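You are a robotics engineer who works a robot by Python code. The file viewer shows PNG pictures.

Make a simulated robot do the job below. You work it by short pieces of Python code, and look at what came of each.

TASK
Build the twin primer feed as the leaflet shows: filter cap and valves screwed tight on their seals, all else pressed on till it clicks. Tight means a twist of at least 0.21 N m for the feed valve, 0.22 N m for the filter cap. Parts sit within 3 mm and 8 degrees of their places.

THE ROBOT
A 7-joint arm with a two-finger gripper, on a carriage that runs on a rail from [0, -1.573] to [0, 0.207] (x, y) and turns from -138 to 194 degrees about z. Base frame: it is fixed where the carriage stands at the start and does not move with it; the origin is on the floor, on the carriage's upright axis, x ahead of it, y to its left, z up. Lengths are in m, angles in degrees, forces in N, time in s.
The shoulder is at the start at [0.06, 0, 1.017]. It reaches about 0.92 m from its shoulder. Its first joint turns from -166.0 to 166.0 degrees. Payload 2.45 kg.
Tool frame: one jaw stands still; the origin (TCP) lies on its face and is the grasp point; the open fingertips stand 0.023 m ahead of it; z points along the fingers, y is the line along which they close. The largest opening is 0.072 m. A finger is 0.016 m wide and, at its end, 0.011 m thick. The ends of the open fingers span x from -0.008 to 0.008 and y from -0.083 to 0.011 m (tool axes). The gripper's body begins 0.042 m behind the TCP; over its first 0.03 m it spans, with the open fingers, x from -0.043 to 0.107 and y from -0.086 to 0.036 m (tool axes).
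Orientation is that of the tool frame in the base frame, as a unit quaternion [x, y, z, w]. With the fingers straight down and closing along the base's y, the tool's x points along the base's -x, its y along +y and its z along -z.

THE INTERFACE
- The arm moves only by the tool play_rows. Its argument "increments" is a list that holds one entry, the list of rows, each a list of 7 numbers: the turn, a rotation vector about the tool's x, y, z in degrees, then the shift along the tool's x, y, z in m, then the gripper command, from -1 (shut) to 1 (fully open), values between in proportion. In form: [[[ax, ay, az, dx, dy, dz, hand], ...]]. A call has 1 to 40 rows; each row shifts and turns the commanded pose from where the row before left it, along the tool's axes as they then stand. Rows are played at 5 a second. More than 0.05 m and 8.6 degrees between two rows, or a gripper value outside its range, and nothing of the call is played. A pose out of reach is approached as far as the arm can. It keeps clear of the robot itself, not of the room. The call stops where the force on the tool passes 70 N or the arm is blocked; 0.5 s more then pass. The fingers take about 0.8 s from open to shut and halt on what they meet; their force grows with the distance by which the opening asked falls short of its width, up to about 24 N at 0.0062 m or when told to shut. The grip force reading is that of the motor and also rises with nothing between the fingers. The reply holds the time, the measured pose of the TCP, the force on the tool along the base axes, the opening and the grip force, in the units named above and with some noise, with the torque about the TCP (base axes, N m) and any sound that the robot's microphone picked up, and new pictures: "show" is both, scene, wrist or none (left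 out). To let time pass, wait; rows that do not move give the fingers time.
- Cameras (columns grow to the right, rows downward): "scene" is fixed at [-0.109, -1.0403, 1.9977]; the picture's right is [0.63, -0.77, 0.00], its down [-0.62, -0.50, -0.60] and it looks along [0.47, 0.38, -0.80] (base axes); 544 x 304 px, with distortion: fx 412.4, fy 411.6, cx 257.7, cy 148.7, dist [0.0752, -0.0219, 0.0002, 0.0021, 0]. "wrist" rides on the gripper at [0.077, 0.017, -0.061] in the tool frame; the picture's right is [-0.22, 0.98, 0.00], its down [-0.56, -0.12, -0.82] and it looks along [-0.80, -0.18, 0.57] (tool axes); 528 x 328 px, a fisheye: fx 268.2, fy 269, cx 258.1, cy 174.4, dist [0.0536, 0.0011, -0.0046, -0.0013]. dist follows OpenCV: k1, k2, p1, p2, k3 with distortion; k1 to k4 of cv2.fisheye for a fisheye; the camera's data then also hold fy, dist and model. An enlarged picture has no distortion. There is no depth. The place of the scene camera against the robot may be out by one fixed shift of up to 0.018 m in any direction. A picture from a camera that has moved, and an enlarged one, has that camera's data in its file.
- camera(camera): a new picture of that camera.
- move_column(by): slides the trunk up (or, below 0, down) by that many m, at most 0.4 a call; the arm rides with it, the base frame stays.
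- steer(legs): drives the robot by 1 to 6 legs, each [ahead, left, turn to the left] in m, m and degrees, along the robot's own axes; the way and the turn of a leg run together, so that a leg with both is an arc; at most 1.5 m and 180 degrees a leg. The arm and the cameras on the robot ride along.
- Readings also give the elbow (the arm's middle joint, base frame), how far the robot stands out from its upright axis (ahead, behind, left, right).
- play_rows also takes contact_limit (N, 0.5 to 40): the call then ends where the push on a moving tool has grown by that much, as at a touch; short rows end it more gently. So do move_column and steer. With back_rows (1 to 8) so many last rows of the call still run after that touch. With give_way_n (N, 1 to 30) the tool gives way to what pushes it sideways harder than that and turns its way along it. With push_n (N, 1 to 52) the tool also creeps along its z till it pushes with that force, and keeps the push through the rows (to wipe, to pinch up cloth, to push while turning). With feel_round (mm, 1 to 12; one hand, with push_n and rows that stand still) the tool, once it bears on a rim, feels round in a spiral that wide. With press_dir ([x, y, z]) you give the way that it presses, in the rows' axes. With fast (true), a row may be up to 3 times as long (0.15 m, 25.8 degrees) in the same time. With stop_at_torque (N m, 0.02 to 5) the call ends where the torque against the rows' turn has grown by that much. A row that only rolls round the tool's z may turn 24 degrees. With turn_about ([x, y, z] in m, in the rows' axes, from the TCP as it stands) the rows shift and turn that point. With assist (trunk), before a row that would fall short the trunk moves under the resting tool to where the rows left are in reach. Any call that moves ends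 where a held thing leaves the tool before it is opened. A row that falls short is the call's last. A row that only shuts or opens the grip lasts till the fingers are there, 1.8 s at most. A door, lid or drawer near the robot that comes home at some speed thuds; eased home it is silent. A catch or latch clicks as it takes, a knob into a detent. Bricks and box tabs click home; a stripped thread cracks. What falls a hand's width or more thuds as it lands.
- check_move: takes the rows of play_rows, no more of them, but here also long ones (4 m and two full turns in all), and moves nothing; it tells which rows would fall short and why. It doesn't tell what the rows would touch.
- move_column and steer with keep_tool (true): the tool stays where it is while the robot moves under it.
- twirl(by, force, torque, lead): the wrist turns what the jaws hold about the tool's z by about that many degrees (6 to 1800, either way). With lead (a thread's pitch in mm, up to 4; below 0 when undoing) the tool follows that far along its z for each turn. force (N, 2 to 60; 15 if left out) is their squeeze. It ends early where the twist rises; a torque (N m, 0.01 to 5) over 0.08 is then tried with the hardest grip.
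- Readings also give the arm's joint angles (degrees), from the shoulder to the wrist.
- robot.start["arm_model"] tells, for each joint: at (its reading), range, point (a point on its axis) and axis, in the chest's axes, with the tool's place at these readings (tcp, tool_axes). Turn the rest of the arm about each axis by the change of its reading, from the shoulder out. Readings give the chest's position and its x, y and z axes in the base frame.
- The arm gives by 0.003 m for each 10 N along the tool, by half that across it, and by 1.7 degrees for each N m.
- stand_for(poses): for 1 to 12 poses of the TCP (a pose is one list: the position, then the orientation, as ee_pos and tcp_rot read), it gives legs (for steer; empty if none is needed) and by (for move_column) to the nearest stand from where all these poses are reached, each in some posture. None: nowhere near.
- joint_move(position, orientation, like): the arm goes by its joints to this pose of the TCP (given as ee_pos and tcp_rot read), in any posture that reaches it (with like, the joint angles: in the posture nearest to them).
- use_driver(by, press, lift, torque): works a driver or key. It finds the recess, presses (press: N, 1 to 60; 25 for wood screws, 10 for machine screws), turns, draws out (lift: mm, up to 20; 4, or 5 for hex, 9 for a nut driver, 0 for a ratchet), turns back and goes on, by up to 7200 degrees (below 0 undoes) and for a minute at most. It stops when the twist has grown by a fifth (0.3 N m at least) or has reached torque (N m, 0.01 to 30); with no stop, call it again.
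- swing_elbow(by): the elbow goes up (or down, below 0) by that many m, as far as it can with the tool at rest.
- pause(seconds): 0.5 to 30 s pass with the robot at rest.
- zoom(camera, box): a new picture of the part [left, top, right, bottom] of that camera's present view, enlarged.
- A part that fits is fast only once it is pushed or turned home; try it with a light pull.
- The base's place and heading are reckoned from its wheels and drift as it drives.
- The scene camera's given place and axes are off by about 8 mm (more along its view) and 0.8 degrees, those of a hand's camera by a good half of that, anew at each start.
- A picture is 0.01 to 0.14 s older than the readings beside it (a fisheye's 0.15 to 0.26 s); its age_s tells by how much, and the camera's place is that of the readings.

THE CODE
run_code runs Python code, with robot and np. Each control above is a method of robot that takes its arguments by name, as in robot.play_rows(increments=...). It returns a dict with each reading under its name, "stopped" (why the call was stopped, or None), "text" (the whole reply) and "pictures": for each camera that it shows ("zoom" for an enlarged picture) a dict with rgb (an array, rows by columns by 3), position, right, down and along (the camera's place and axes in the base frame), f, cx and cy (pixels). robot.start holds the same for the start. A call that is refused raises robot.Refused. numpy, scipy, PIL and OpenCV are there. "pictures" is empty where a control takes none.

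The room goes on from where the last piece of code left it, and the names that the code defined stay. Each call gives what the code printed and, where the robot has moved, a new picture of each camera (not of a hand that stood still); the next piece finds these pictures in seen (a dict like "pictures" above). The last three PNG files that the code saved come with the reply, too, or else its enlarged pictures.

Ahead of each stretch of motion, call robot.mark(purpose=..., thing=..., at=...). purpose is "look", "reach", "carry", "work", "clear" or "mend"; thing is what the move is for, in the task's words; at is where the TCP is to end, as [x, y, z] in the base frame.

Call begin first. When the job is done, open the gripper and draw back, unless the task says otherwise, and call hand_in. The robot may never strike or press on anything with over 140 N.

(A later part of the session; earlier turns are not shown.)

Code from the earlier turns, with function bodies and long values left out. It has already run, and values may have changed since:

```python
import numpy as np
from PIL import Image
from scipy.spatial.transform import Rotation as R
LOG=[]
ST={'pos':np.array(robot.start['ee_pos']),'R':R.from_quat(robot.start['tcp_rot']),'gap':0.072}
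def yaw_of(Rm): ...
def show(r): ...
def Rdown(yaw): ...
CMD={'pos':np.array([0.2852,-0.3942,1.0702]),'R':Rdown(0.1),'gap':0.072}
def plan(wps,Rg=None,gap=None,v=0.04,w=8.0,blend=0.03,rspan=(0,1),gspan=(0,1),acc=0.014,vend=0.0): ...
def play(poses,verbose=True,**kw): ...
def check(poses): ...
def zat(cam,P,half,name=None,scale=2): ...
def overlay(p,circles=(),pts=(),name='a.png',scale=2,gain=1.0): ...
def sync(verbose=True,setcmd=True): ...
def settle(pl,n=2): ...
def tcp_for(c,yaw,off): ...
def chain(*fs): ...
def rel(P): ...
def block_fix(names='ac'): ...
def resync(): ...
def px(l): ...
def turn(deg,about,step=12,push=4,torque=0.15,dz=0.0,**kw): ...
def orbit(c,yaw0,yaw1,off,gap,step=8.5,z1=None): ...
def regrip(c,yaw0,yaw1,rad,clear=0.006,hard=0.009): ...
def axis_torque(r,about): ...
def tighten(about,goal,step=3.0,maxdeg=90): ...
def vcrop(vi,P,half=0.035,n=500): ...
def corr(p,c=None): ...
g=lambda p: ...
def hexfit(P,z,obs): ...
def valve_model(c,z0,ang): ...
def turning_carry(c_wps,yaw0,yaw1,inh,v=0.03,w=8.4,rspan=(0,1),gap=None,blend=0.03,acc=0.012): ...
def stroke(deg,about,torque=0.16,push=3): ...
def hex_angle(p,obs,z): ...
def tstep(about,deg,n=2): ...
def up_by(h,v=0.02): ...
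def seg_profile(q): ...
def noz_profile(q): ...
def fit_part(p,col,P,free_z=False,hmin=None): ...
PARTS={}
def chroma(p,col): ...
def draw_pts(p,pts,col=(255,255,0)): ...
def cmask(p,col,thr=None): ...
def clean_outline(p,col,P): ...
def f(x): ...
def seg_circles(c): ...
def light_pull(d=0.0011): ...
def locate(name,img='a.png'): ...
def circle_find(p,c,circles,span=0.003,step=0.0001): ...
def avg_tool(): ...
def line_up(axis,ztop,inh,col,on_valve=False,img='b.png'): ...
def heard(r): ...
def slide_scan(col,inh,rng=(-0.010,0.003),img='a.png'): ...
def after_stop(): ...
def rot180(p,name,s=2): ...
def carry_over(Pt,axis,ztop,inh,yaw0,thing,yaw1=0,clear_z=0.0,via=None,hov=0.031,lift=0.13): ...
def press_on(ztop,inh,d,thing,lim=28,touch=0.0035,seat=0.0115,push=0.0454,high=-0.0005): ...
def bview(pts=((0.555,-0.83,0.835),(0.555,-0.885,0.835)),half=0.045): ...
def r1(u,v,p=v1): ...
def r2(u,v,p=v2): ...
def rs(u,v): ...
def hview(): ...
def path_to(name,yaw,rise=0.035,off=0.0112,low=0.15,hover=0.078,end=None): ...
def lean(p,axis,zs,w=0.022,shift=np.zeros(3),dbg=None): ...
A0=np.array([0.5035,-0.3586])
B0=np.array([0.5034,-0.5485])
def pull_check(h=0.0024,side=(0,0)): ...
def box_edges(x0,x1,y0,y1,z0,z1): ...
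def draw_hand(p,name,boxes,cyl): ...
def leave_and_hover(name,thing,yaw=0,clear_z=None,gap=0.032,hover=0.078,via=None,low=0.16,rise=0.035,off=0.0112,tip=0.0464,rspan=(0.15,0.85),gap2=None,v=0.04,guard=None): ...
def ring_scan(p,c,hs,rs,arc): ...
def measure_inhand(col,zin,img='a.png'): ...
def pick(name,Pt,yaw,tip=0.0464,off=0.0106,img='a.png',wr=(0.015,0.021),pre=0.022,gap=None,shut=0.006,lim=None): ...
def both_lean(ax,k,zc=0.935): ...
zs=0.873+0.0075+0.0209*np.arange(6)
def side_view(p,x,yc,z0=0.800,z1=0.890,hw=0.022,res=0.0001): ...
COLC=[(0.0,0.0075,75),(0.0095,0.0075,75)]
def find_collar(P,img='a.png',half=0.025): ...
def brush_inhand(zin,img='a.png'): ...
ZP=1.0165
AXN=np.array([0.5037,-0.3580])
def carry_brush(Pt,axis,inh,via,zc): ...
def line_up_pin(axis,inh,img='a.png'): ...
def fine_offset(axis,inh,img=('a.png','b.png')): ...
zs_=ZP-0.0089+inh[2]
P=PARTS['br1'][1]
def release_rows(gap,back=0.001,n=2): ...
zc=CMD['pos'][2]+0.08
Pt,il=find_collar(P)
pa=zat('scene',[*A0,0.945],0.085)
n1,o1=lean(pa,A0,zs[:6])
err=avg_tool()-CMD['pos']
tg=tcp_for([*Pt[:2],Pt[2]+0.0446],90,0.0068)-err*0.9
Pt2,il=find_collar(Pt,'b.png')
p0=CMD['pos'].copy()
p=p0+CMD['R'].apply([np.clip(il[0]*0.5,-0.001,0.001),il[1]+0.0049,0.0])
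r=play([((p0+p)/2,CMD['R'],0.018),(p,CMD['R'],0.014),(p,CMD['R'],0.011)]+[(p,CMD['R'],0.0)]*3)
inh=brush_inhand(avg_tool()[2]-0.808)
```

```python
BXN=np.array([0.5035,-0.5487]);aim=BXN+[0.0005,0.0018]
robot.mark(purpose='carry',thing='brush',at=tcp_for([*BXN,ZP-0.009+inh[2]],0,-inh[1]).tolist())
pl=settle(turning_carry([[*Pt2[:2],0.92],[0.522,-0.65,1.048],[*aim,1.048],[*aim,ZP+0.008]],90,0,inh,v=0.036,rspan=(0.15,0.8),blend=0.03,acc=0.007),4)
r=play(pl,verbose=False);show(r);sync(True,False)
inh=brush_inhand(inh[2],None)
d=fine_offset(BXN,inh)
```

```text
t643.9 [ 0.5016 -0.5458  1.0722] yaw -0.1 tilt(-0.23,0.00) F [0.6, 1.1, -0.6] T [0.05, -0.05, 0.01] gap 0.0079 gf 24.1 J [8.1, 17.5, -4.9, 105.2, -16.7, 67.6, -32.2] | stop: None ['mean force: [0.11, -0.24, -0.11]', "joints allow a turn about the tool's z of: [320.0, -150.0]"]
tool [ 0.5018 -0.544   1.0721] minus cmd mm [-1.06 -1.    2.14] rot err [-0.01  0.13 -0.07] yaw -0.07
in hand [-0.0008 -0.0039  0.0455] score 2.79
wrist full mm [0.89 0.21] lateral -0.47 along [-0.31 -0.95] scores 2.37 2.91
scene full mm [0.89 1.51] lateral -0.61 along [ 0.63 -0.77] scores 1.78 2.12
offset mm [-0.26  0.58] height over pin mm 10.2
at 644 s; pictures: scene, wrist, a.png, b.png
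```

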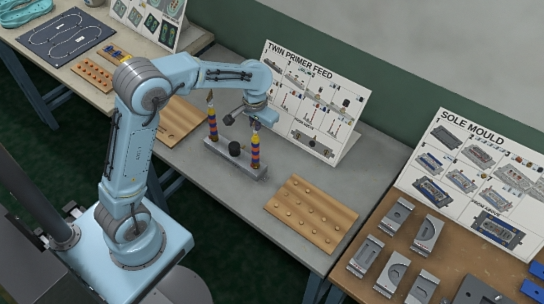

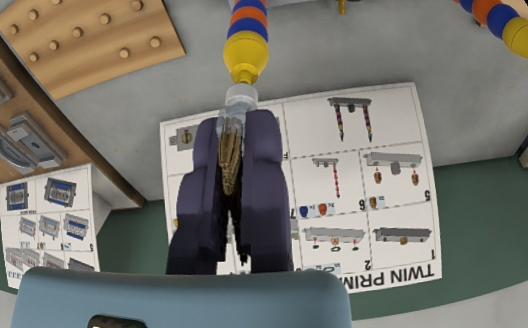

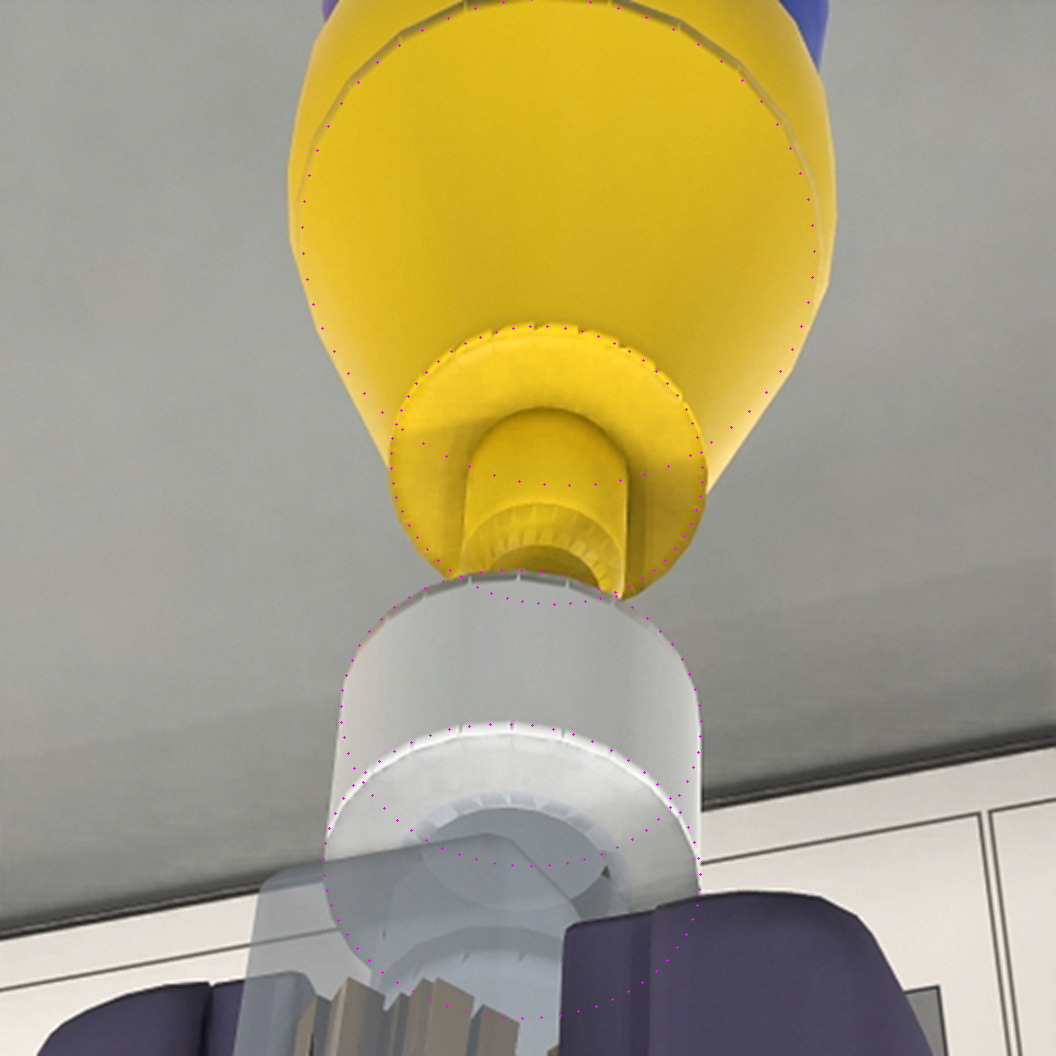

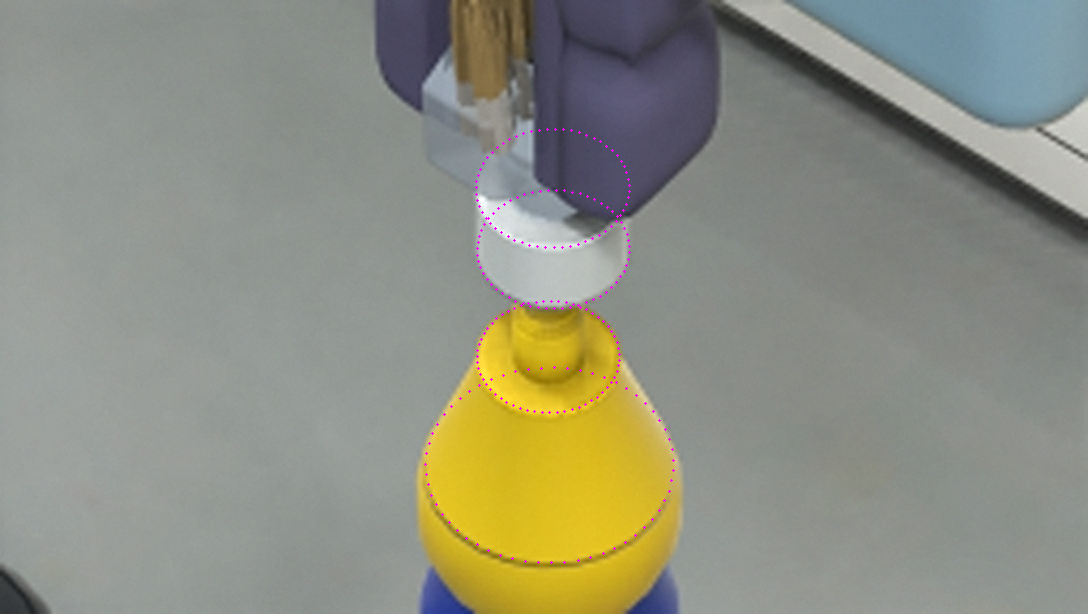

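```python
zs_=ZP-0.0089+inh[2]
p=CMD['pos']+[*d,0];robot.mark(purpose='work',thing='brush',at=[*p[:2],zs_])
r=play(chain(lambda:plan([p-[0,0,0.002],p-[0,0,0.006]],v=0.003,acc=0.002,vend=1,blend=0.001),lambda:plan([p-[0,0,0.0165]],v=0.0015,acc=0.0015,vend=1)),contact_limit=5)
if r['stopped']: after_stop()
sync(True,False);ins=(avg_tool()[2]-inh[2]-ZP);print('collar bottom is %.1f mm from the pin top'%(ins*1000),heard(r))
if ins<-0.0012:
    r=play(plan([[*CMD['pos'][:2],zs_-0.0095]],v=0.0015,acc=0.0015,vend=1),contact_limit=22)
    if r['stopped']: after_stop()
    print('TCP is %.1f mm from its seated height'%((r['ee_pos'][2]-zs_)*1000),heard(r))
    if heard(r): r=pull_check(0.0018)
    sync(True,False)
pa,pw=both_lean(B0,6,0.945)
pw=zat('wrist',[*BXN,ZP],0.022,'a.png',2);ps=zat('scene',[*BXN,ZP],0.03,'b.png',2)
```

```text
t646.3 [ 0.5015 -0.5457  1.0596] yaw -0.1 tilt(-0.23,0.00) F [0.0, -0.4, -1.0] T [-0.01, 0.0, 0.0] gap 0.0079 gf 23.8 J [8.1, 18.2, -4.9, 106.5, -15.8, 65.2, -31.5] | stop: stopped in row 9: the force on the tool changed by as much as was asked; the commanded pose now lies on the row's line, as far along as the tool got ["joints allow a turn about the tool's z of: [320.0, -180.0]", "stopped in row 9: the force on the tool changed by as much as was asked; the commanded pose now lies on the row's line, as far along as the tool got"]
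tool [ 0.5018 -0.5448  1.0591] minus cmd mm [-0.81 -2.4   0.14] rot err [ 0.1   0.22 -0.1 ] yaw -0.10
collar bottom is -2.6 mm from the pin top []
t648.7 [ 0.5013 -0.5455  1.053 ] yaw -0.0 tilt(0.46,-0.11) F [0.5, -0.6, 20.7] T [-0.08, -0.01, 0.0] gap 0.0079 gf 24.5 J [8.1, 18.5, -4.9, 107.3, -15.2, 63.1, -30.8] | stop: None ["joints allow a turn about the tool's z of: [320.0, -180.0]", 'heard: snap']
TCP is -0.1 mm from its seated height ['heard: snap']
pull [0.09, 0.0, -4.57] rose mm 0.5 [] None at [0.5016, -0.5454, 1.0535] cmd-ee mm [1.  3.  1.3]
tool [ 0.5018 -0.5445  1.0547] minus cmd mm [-0.81 -2.09 -0.15] rot err [-0.   -0.04 -0.01] yaw -0.01
scene [ 0.6326 -0.7745]
[[ 0.88   0.901  0.922  0.943  0.964  0.985]
 [-0.775 -0.725 -0.575 -0.65  -0.475 -0.2  ]
 [26.05  26.65  26.35  26.65  26.2   27.25 ]]
wrist [-0.3036 -0.9528]
[[ 0.88   0.901  0.922  0.943  0.964  0.985]
 [ 0.3    0.2    0.325  0.35   0.525  0.45 ]
 [25.9   27.4   25.35  27.1   21.1   27.4  ]]
at 650 s; pictures: scene, wrist, a.png, b.png
```

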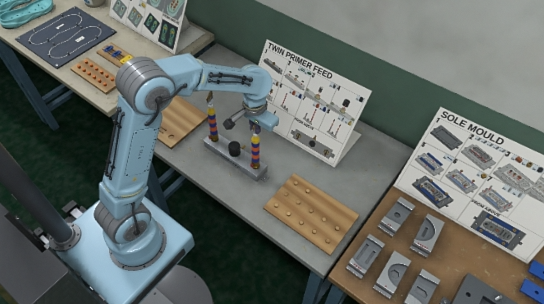

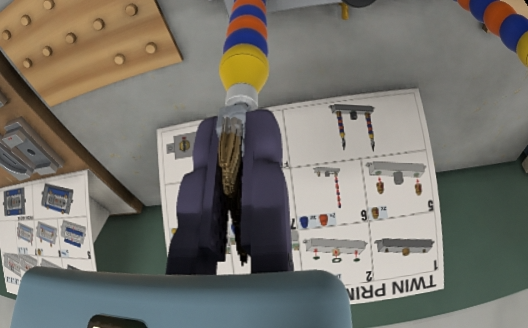

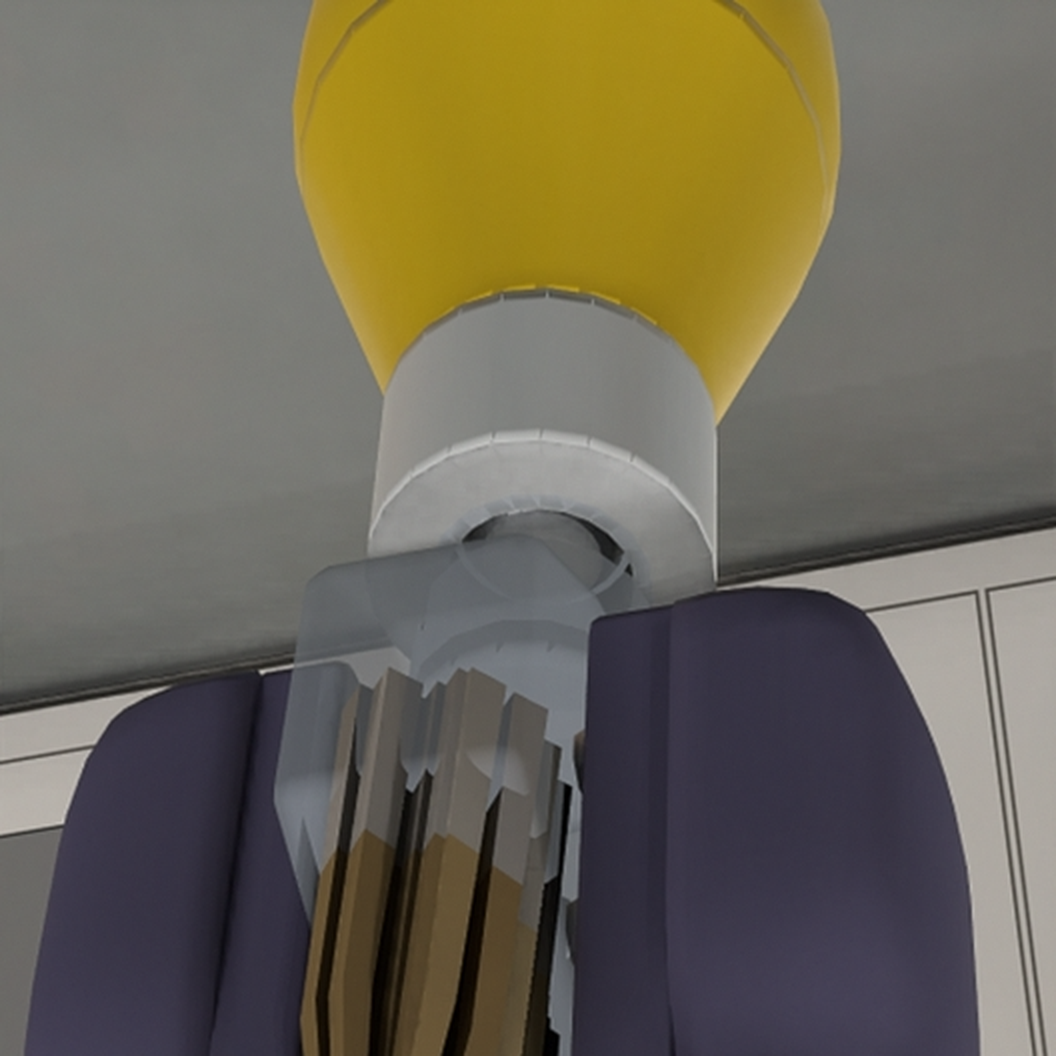

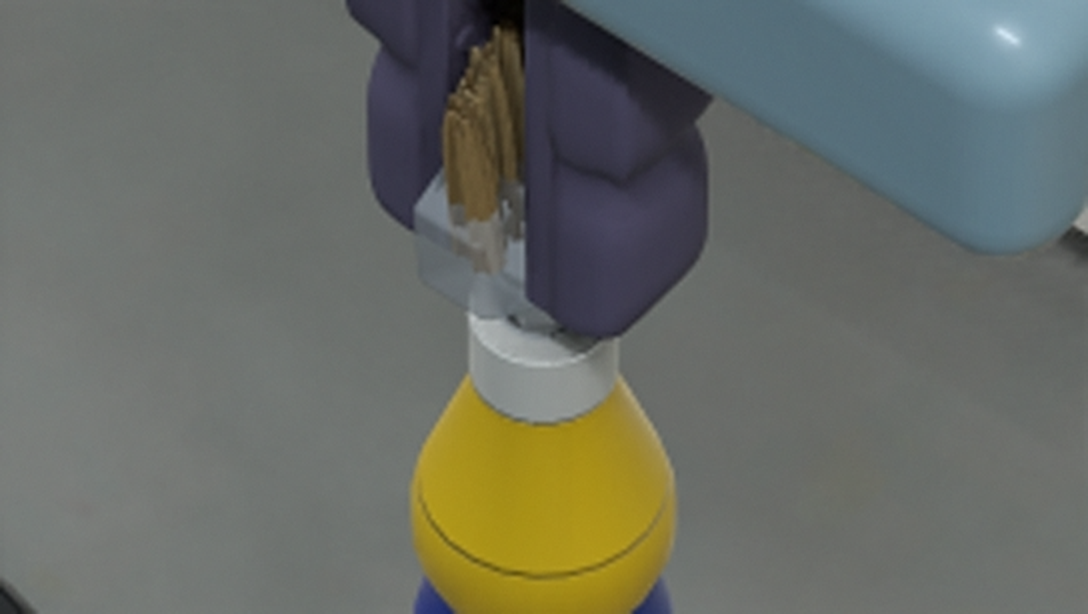

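```python
p=CMD['pos'].copy();end=[0.40,-0.56,1.17]
robot.mark(purpose='clear',thing='brush',at=end)
ST['back']=0.0035
pl=chain(lambda:release_rows(0.024),lambda:plan([CMD['pos']+[0,0,0.092],end],gap=0.05,gspan=(0.4,1),v=0.03,acc=0.008,blend=0.025))
print(check(pl))
r=play(settle(pl,3));sync(True,False)
ps=zat('scene',[0.5035,-0.453,0.95],0.16,'a.png',2)
pw=zat('wrist',[0.5035,-0.453,0.95],0.17,'b.png',2)
```

```text
every row is in reach
t654.1 [ 0.3992 -0.5627  1.1697] yaw -0.0 tilt(0.11,0.00) F [0.2, 1.1, 0.4] T [-0.01, -0.03, -0.01] gap 0.0496 gf 0.0 J [10.8, -0.2, -7.3, 109.9, -23.8, 83.0, -41.9] | stop: None ['mean force: [0.0, 0.15, 0.0]', "joints allow a turn about the tool's z of: [210.0, -130.0]"]
tool [ 0.3998 -0.5621  1.1719] minus cmd mm [-0.16 -2.09  1.88] rot err [-0.13 -0.33 -0.04] yaw -0.04
at 654 s; pictures: scene, wrist, a.png, b.png
```

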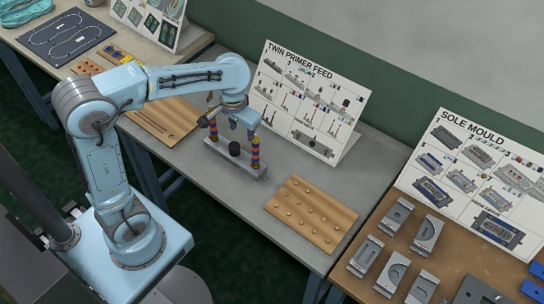

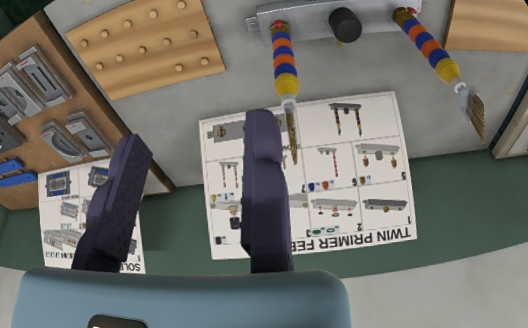

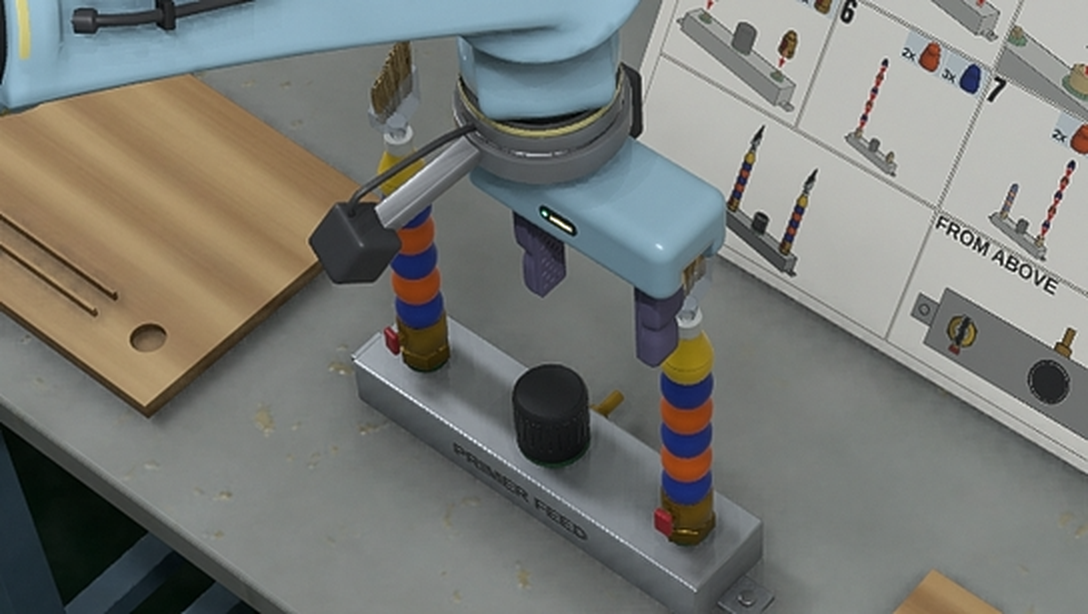

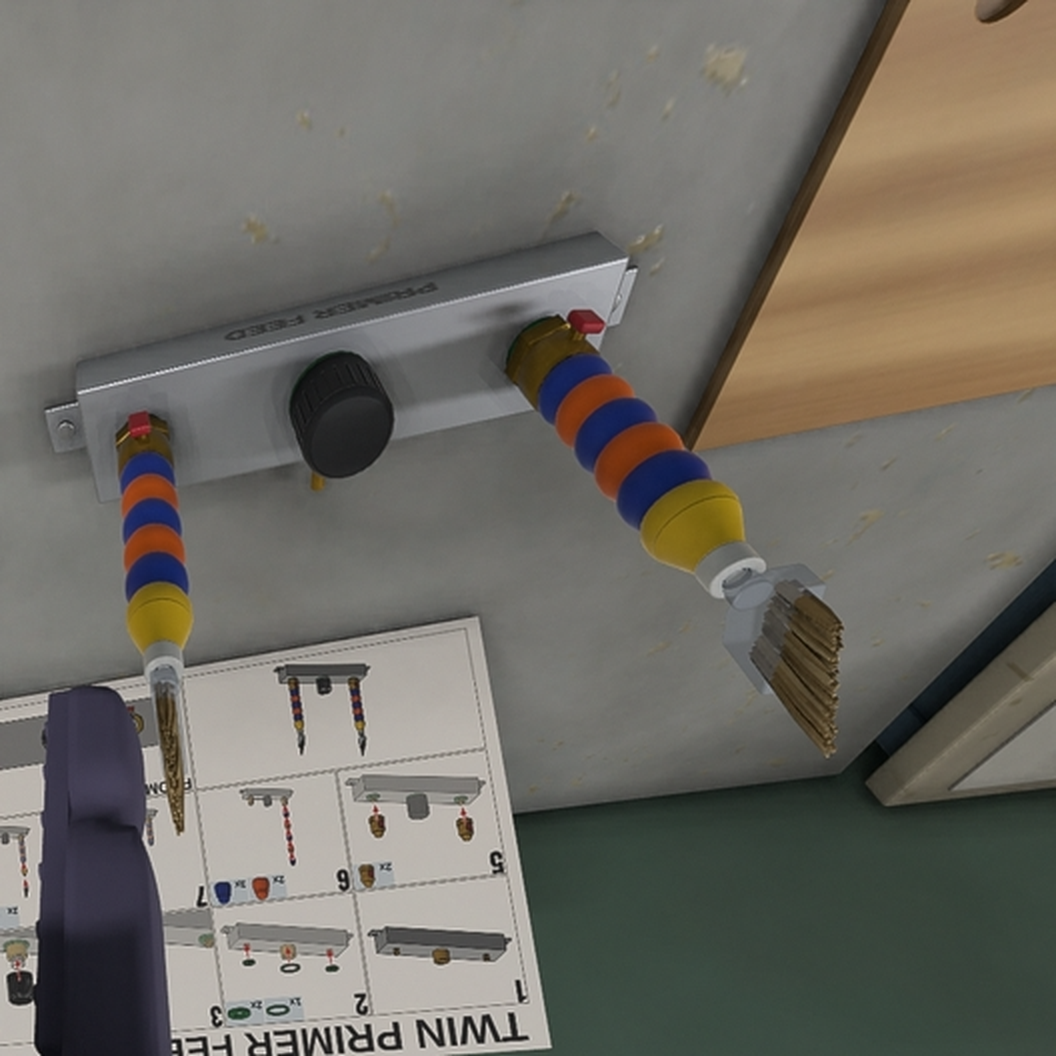

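```python
sh=(ST['tp']-ST['pos'])/2
ims=[]
for nm,ax in (('A',A0),('B',B0)):
    pw=zat('wrist',[*ax,0.935],0.055);n2,o2=lean(pw,ax,zs[:6],shift=sh);print(nm,'wrist',n2);print(np.round(o2.T,3))
    pb=zat('wrist',[*ax,1.045],0.035);b=np.array([*ax,1.0076])+sh
    Q,sc=circle_find(pb,b,COLC,span=0.004);print(nm,'collar',Q-sh,sc)
    pts=[Q+[sx*0.0147,sy*0.0042,h] for sx,hs in ((-1,(0.0235,0.0365)),(1,(0.0235,0.0485))) for h in hs for sy in (-1,1)]+[Q+[0.0135,0,0.076]]
    ims.append(overlay(pb,[(Q[0],Q[1],Q[2]+h,0.0075) for h in (0,0.0095)],pts,name=None,scale=1,gain=1.3))
Image.fromarray(np.hstack(ims)).save('a.png')
pa=zat('scene',[*B0,0.945],0.085);n1,o1=lean(pa,B0,zs[:6]);print('B scene',n1);print(np.round(o1.T,3))
ims=[]
for ax in (A0,B0):
    pv=zat('wrist',[ax[0]-0.008,ax[1],0.855],0.028)
    ims.append(overlay(pv,[(ax[0]+sh[0],ax[1]+sh[1],0.873,0.0116)],[np.array([ax[0]+0.021*np.cos(np.radians(a)),ax[1]+0.021*np.sin(np.radians(a)),0.866])+sh for a in (164,172,180,188)],name=None,scale=1,gain=1.5))
Image.fromarray(np.hstack(ims)).save('b.png')
for l in LOG:
    p=np.array(l['ee_pos'])
    if np.linalg.norm(p[:2]-A0)<0.03 and p[2]<0.90 and l['time_s']<385 and l['grasp_force']>10:
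        print(l['time_s'],p,'yaw %.1f'%yaw_of(R.from_quat(l['tcp_rot'])),'Tz',l['torque'][2],'Fz',l['wrist_force'][2],l['finger_gap'],(l['stopped'] or '')[:60])
```

```text
A wrist [ 0.7092 -0.705 ]
[[ 0.88   0.901  0.922  0.943  0.964  0.985]
 [ 0.125  0.125  0.3    0.275  0.6    0.775]
 [26.55  26.7   26.45  26.95  26.4   26.65 ]]
A collar [ 0.5057 -0.358   1.0076] 2.478911893044815
B wrist [-0.0427 -0.9991]
[[ 0.88   0.901  0.922  0.943  0.964  0.985]
 [ 0.35   0.375  0.45   0.6    0.65   0.825]
 [26.6   26.85  26.6   26.8   26.6   26.85 ]]
B collar [ 0.5044 -0.5494  1.0076] 2.523746751600113
B scene [ 0.6326 -0.7745]
[[ 0.88   0.901  0.922  0.943  0.964  0.985]
 [-0.775 -0.7   -0.575 -0.425 -0.075  1.7  ]
 [26.05  26.7   26.35  27.05  26.2   23.6  ]]
22.7 [ 0.4907 -0.3582  0.8952] yaw 90.2 Tz -0.02 Fz 0.6 0.0238 
23.8 [ 0.4906 -0.3581  0.8746] yaw 90.2 Tz -0.01 Fz -0.5 0.0238 
26.3 [ 0.49   -0.3583  0.8587] yaw 90.2 Tz 0.0 Fz 0.1 0.0236 stopped in row 10: the force on the tool changed by as much 
26.8 [ 0.4901 -0.3583  0.8587] yaw 90.2 Tz 0.0 Fz 0.4 0.0236 
232.2 [ 0.5038 -0.3734  0.8856] yaw -179.8 Tz -0.01 Fz -0.5 0.0302 
234.1 [ 0.5041 -0.373   0.8727] yaw -179.8 Tz 0.02 Fz 0.3 0.0302 stopped in row 7: the force on the tool changed by as much a
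234.6 [ 0.5041 -0.373   0.8727] yaw -179.8 Tz -0.03 Fz -0.3 0.0302 
239.4 [ 0.5008 -0.3436  0.8731] yaw -0.0 Tz -0.04 Fz -0.2 0.0302 
244.4 [ 0.5033 -0.3743  0.8716] yaw -179.8 Tz 0.04 Fz 0.0 0.0302 
244.9 [ 0.5033 -0.3743  0.8716] yaw -179.8 Tz 0.04 Fz 2.4 0.0302 
256.6 [ 0.5035 -0.3723  0.8693] yaw -179.9 Tz -0.01 Fz -0.9 0.0302 
261.4 [ 0.5033 -0.3426  0.8684] yaw 0.2 Tz -0.01 Fz 2.2 0.0302 
266.3 [ 0.5029 -0.3749  0.8678] yaw 179.9 Tz 0.04 Fz 2.7 0.0302 
266.8 [ 0.5029 -0.3749  0.8678] yaw 179.9 Tz 0.0 Fz 2.9 0.0302 
278.3 [ 0.5044 -0.3729  0.8689] yaw -179.5 Tz 0.02 Fz 0.7 0.0304 
286.6 [ 0.5155 -0.3663  0.8675] yaw -129.7 Tz 0.05 Fz 3.8 0.0304 
291.8 [ 0.4965 -0.3707  0.8664] yaw 151.0 Tz -0.2 Fz 0.3 0.0283 stopped in row 22: the torque grew by the amount asked; the 
292.4 [ 0.4965 -0.3708  0.8664] yaw 151.4 Tz -0.11 Fz 0.8 0.0283 
293.2 [ 0.4956 -0.3689  0.8651] yaw 148.0 Tz 0.23 Fz -0.1 0.0283 
294.1 [ 0.4953 -0.3703  0.8652] yaw 144.5 Tz 0.52 Fz -0.9 0.0283 
294.6 [ 0.4953 -0.3702  0.8652] yaw 144.1 Tz 0.31 Fz -0.5 0.0283 
295.1 [ 0.4953 -0.3702  0.8652] yaw 144.0 Tz 0.27 Fz -0.4 0.0283
at 654 s; pictures: a.png, b.png
```

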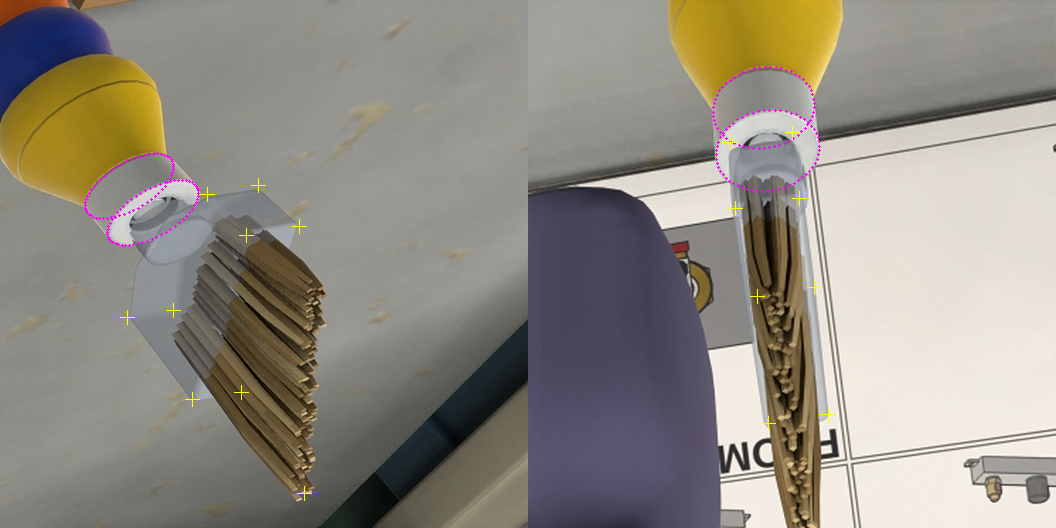

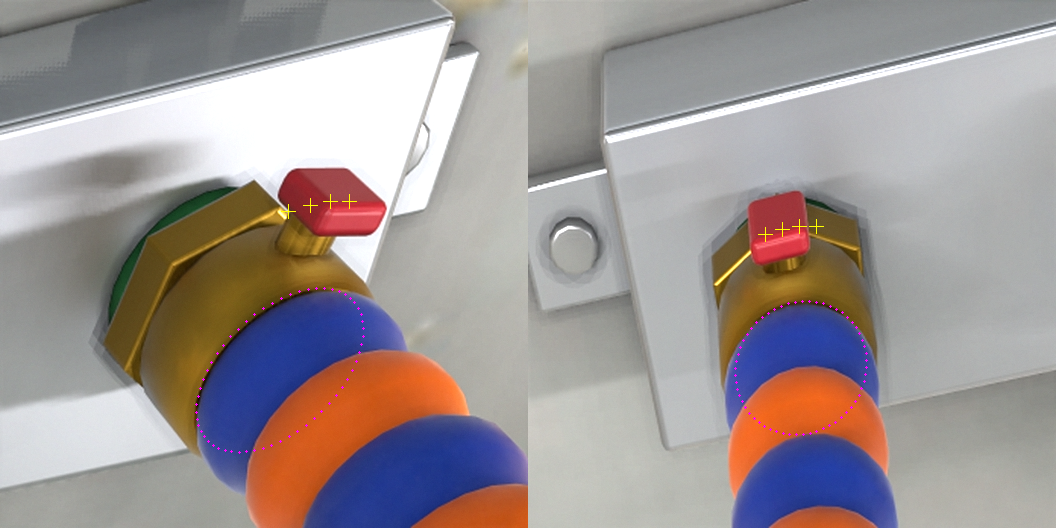

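```python
for l in LOG:
    p=np.array(l['ee_pos'])
    if 215<l['time_s']<385:
        print(l['time_s'],p,'yaw %.1f'%yaw_of(R.from_quat(l['tcp_rot'])),'Tz',l['torque'][2],'Fz',l['wrist_force'][2],l['finger_gap'],l['grasp_force'],(l['stopped'] or '')[:45],[x for x in l['text'].split('\n') if 'heard' in x])
```

```text
215.9 [ 0.5215 -0.4593  0.8758] yaw -111.4 Tz 0.46 Fz 0.4 0.0398 23.5  []
216.4 [ 0.5215 -0.4594  0.8758] yaw -111.6 Tz 0.37 Fz 1.0 0.0398 23.4  []
216.9 [ 0.5215 -0.4594  0.8758] yaw -111.8 Tz 0.31 Fz 0.3 0.0398 23.5  []
217.4 [ 0.5214 -0.4594  0.8757] yaw -111.8 Tz 0.15 Fz 1.3 0.0398 23.2  []
218.5 [ 0.5259 -0.461   0.8753] yaw -112.3 Tz -0.06 Fz 0.1 0.0495 0.1  []
222.5 [ 0.5436 -0.2071  0.8932] yaw -24.7 Tz 0.0 Fz -0.4 0.038 0.1  []
224.2 [ 0.5386 -0.2083  0.8397] yaw -23.5 Tz 0.03 Fz 1.3 0.038 0.1  []
225.4 [ 0.5385 -0.2087  0.8398] yaw -23.5 Tz 0.0 Fz -1.2 0.0302 23.1  []
225.9 [ 0.5385 -0.2086  0.8398] yaw -23.5 Tz 0.01 Fz -0.5 0.0302 21.9  []
232.2 [ 0.5038 -0.3734  0.8856] yaw -179.8 Tz -0.01 Fz -0.5 0.0302 22.3  []
234.1 [ 0.5041 -0.373   0.8727] yaw -179.8 Tz 0.02 Fz 0.3 0.0302 22.7 stopped in row 7: the force on the tool chang []
234.6 [ 0.5041 -0.373   0.8727] yaw -179.8 Tz -0.03 Fz -0.3 0.0302 22.6  []
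239.4 [ 0.5008 -0.3436  0.8731] yaw -0.0 Tz -0.04 Fz -0.2 0.0302 22.9  []
244.4 [ 0.5033 -0.3743  0.8716] yaw -179.8 Tz 0.04 Fz 0.0 0.0302 22.6  []
244.9 [ 0.5033 -0.3743  0.8716] yaw -179.8 Tz 0.04 Fz 2.4 0.0302 22.9  []
253.8 [ 0.4878 -0.3797  0.8696] yaw 143.5 Tz 0.01 Fz -0.2 0.0564 0.0  []
255.7 [ 0.5035 -0.3726  0.8693] yaw -179.9 Tz -0.01 Fz 0.4 0.0349 0.0  []
256.6 [ 0.5035 -0.3723  0.8693] yaw -179.9 Tz -0.01 Fz -0.9 0.0302 24.0  []
261.4 [ 0.5033 -0.3426  0.8684] yaw 0.2 Tz -0.01 Fz 2.2 0.0302 23.6  []
266.3 [ 0.5029 -0.3749  0.8678] yaw 179.9 Tz 0.04 Fz 2.7 0.0302 23.3  []
266.8 [ 0.5029 -0.3749  0.8678] yaw 179.9 Tz 0.0 Fz 2.9 0.0302 24.0  []
275.6 [ 0.487  -0.3796  0.8695] yaw 143.6 Tz -0.03 Fz 0.0 0.0561 0.0  []
277.5 [ 0.5044 -0.3733  0.8689] yaw -179.5 Tz -0.03 Fz -1.4 0.0353 0.0  []
278.3 [ 0.5044 -0.3729  0.8689] yaw -179.5 Tz 0.02 Fz 0.7 0.0304 24.5  []
286.6 [ 0.5155 -0.3663  0.8675] yaw -129.7 Tz 0.05 Fz 3.8 0.0304 23.6  []
291.8 [ 0.4965 -0.3707  0.8664] yaw 151.0 Tz -0.2 Fz 0.3 0.0283 23.6 stopped in row 22: the torque grew by the amo []
292.4 [ 0.4965 -0.3708  0.8664] yaw 151.4 Tz -0.11 Fz 0.8 0.0283 23.5  []
293.2 [ 0.4956 -0.3689  0.8651] yaw 148.0 Tz 0.23 Fz -0.1 0.0283 23.2  []
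294.1 [ 0.4953 -0.3703  0.8652] yaw 144.5 Tz 0.52 Fz -0.9 0.0283 23.8  []
294.6 [ 0.4953 -0.3702  0.8652] yaw 144.1 Tz 0.31 Fz -0.5 0.0283 23.3  []
295.1 [ 0.4953 -0.3702  0.8652] yaw 144.0 Tz 0.27 Fz -0.4 0.0283 23.4  []
296.0 [ 0.4925 -0.3721  0.8659] yaw 143.5 Tz 0.02 Fz 1.3 0.0404 0.1  []
304.5 [ 0.6203 -0.2409  0.9127] yaw 72.2 Tz 0.0 Fz -0.3 0.0404 0.1  []
306.4 [ 0.6197 -0.2461  0.8828] yaw 93.4 Tz 0.0 Fz -0.1 0.0404 0.1  []
308.1 [ 0.6194 -0.2461  0.8271] yaw 94.0 Tz 0.0 Fz 0.6 0.0404 0.0  []
309.3 [ 0.6195 -0.2461  0.8273] yaw 94.0 Tz 0.0 Fz -0.7 0.0283 24.3  []
309.8 [ 0.6194 -0.2461  0.8273] yaw 94.0 Tz 0.02 Fz -0.6 0.0283 24.2  []
313.5 [ 0.5037 -0.5634  0.8853] yaw 169.1 Tz 0.02 Fz -1.7 0.0283 24.1  []
315.3 [ 0.501  -0.5627  0.8716] yaw 169.1 Tz 0.01 Fz 0.1 0.0283 24.0 stopped in row 6: the force on the tool chang []
320.9 [ 0.5057 -0.5344  0.8716] yaw -11.0 Tz -0.01 Fz 2.5 0.0279 24.0  []
326.0 [ 0.5004 -0.5632  0.87  ] yaw 169.0 Tz 0.01 Fz 2.5 0.0285 23.4  []
326.6 [ 0.5004 -0.5632  0.87  ] yaw 168.9 Tz 0.03 Fz 2.3 0.0285 23.5  []
335.8 [ 0.4834 -0.5684  0.87  ] yaw 132.6 Tz -0.03 Fz 0.9 0.0551 0.1  []
337.3 [ 0.5017 -0.5619  0.8707] yaw 169.4 Tz 0.02 Fz -0.3 0.0337 0.1  []
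338.1 [ 0.5017 -0.5614  0.8706] yaw 169.4 Tz 0.01 Fz 0.4 0.0282 23.7  []
342.9 [ 0.5055 -0.5335  0.8688] yaw -10.9 Tz -0.06 Fz 2.4 0.0282 23.8  []
347.7 [ 0.5013 -0.5634  0.8681] yaw 169.7 Tz 0.08 Fz 1.9 0.0282 24.2  []
356.5 [ 0.4827 -0.5674  0.8683] yaw 132.1 Tz 0.01 Fz 0.9 0.0554 0.0  []
358.1 [ 0.5012 -0.5629  0.8673] yaw 168.7 Tz -0.01 Fz 0.3 0.0337 0.0  []
358.8 [ 0.5014 -0.5625  0.8672] yaw 168.7 Tz 0.0 Fz 0.8 0.0287 24.1  []
366.9 [ 0.5098 -0.5606  0.8663] yaw -151.4 Tz 0.0 Fz 2.2 0.0287 23.9  []
371.3 [ 0.501  -0.5625  0.8663] yaw 165.3 Tz -0.06 Fz 1.0 0.0287 24.3 stopped in row 18: the torque grew by the amo []
371.8 [ 0.501  -0.5625  0.8663] yaw 165.4 Tz 0.0 Fz 0.0 0.0287 23.9  []
372.4 [ 0.5007 -0.5625  0.8662] yaw 164.0 Tz 0.2 Fz -0.2 0.0287 23.4  []
373.1 [ 0.5    -0.5624  0.8649] yaw 162.2 Tz 0.22 Fz -0.1 0.0287 23.7  []
373.8 [ 0.4997 -0.5623  0.8649] yaw 160.4 Tz 0.37 Fz 1.6 0.0287 23.8  []
374.5 [ 0.4995 -0.5627  0.8669] yaw 158.4 Tz 0.33 Fz 1.2 0.0287 23.8  []
375.0 [ 0.4995 -0.5627  0.8669] yaw 158.2 Tz 0.29 Fz 0.1 0.0287 23.8  []
375.5 [ 0.4995 -0.5627  0.8669] yaw 158.2 Tz 0.27 Fz -1.0 0.0287 24.1  []
376.2 [ 0.4993 -0.5626  0.8669] yaw 157.0 Tz 0.4 Fz 0.0 0.0287 23.9  []
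377.2 [ 0.4977 -0.5643  0.8661] yaw 156.6 Tz 0.01 Fz -0.1 0.0383 0.1  []
at 654 s; pictures: none, as the robot has not moved
```

Request:
hand_in()

```text
Handed in.
```

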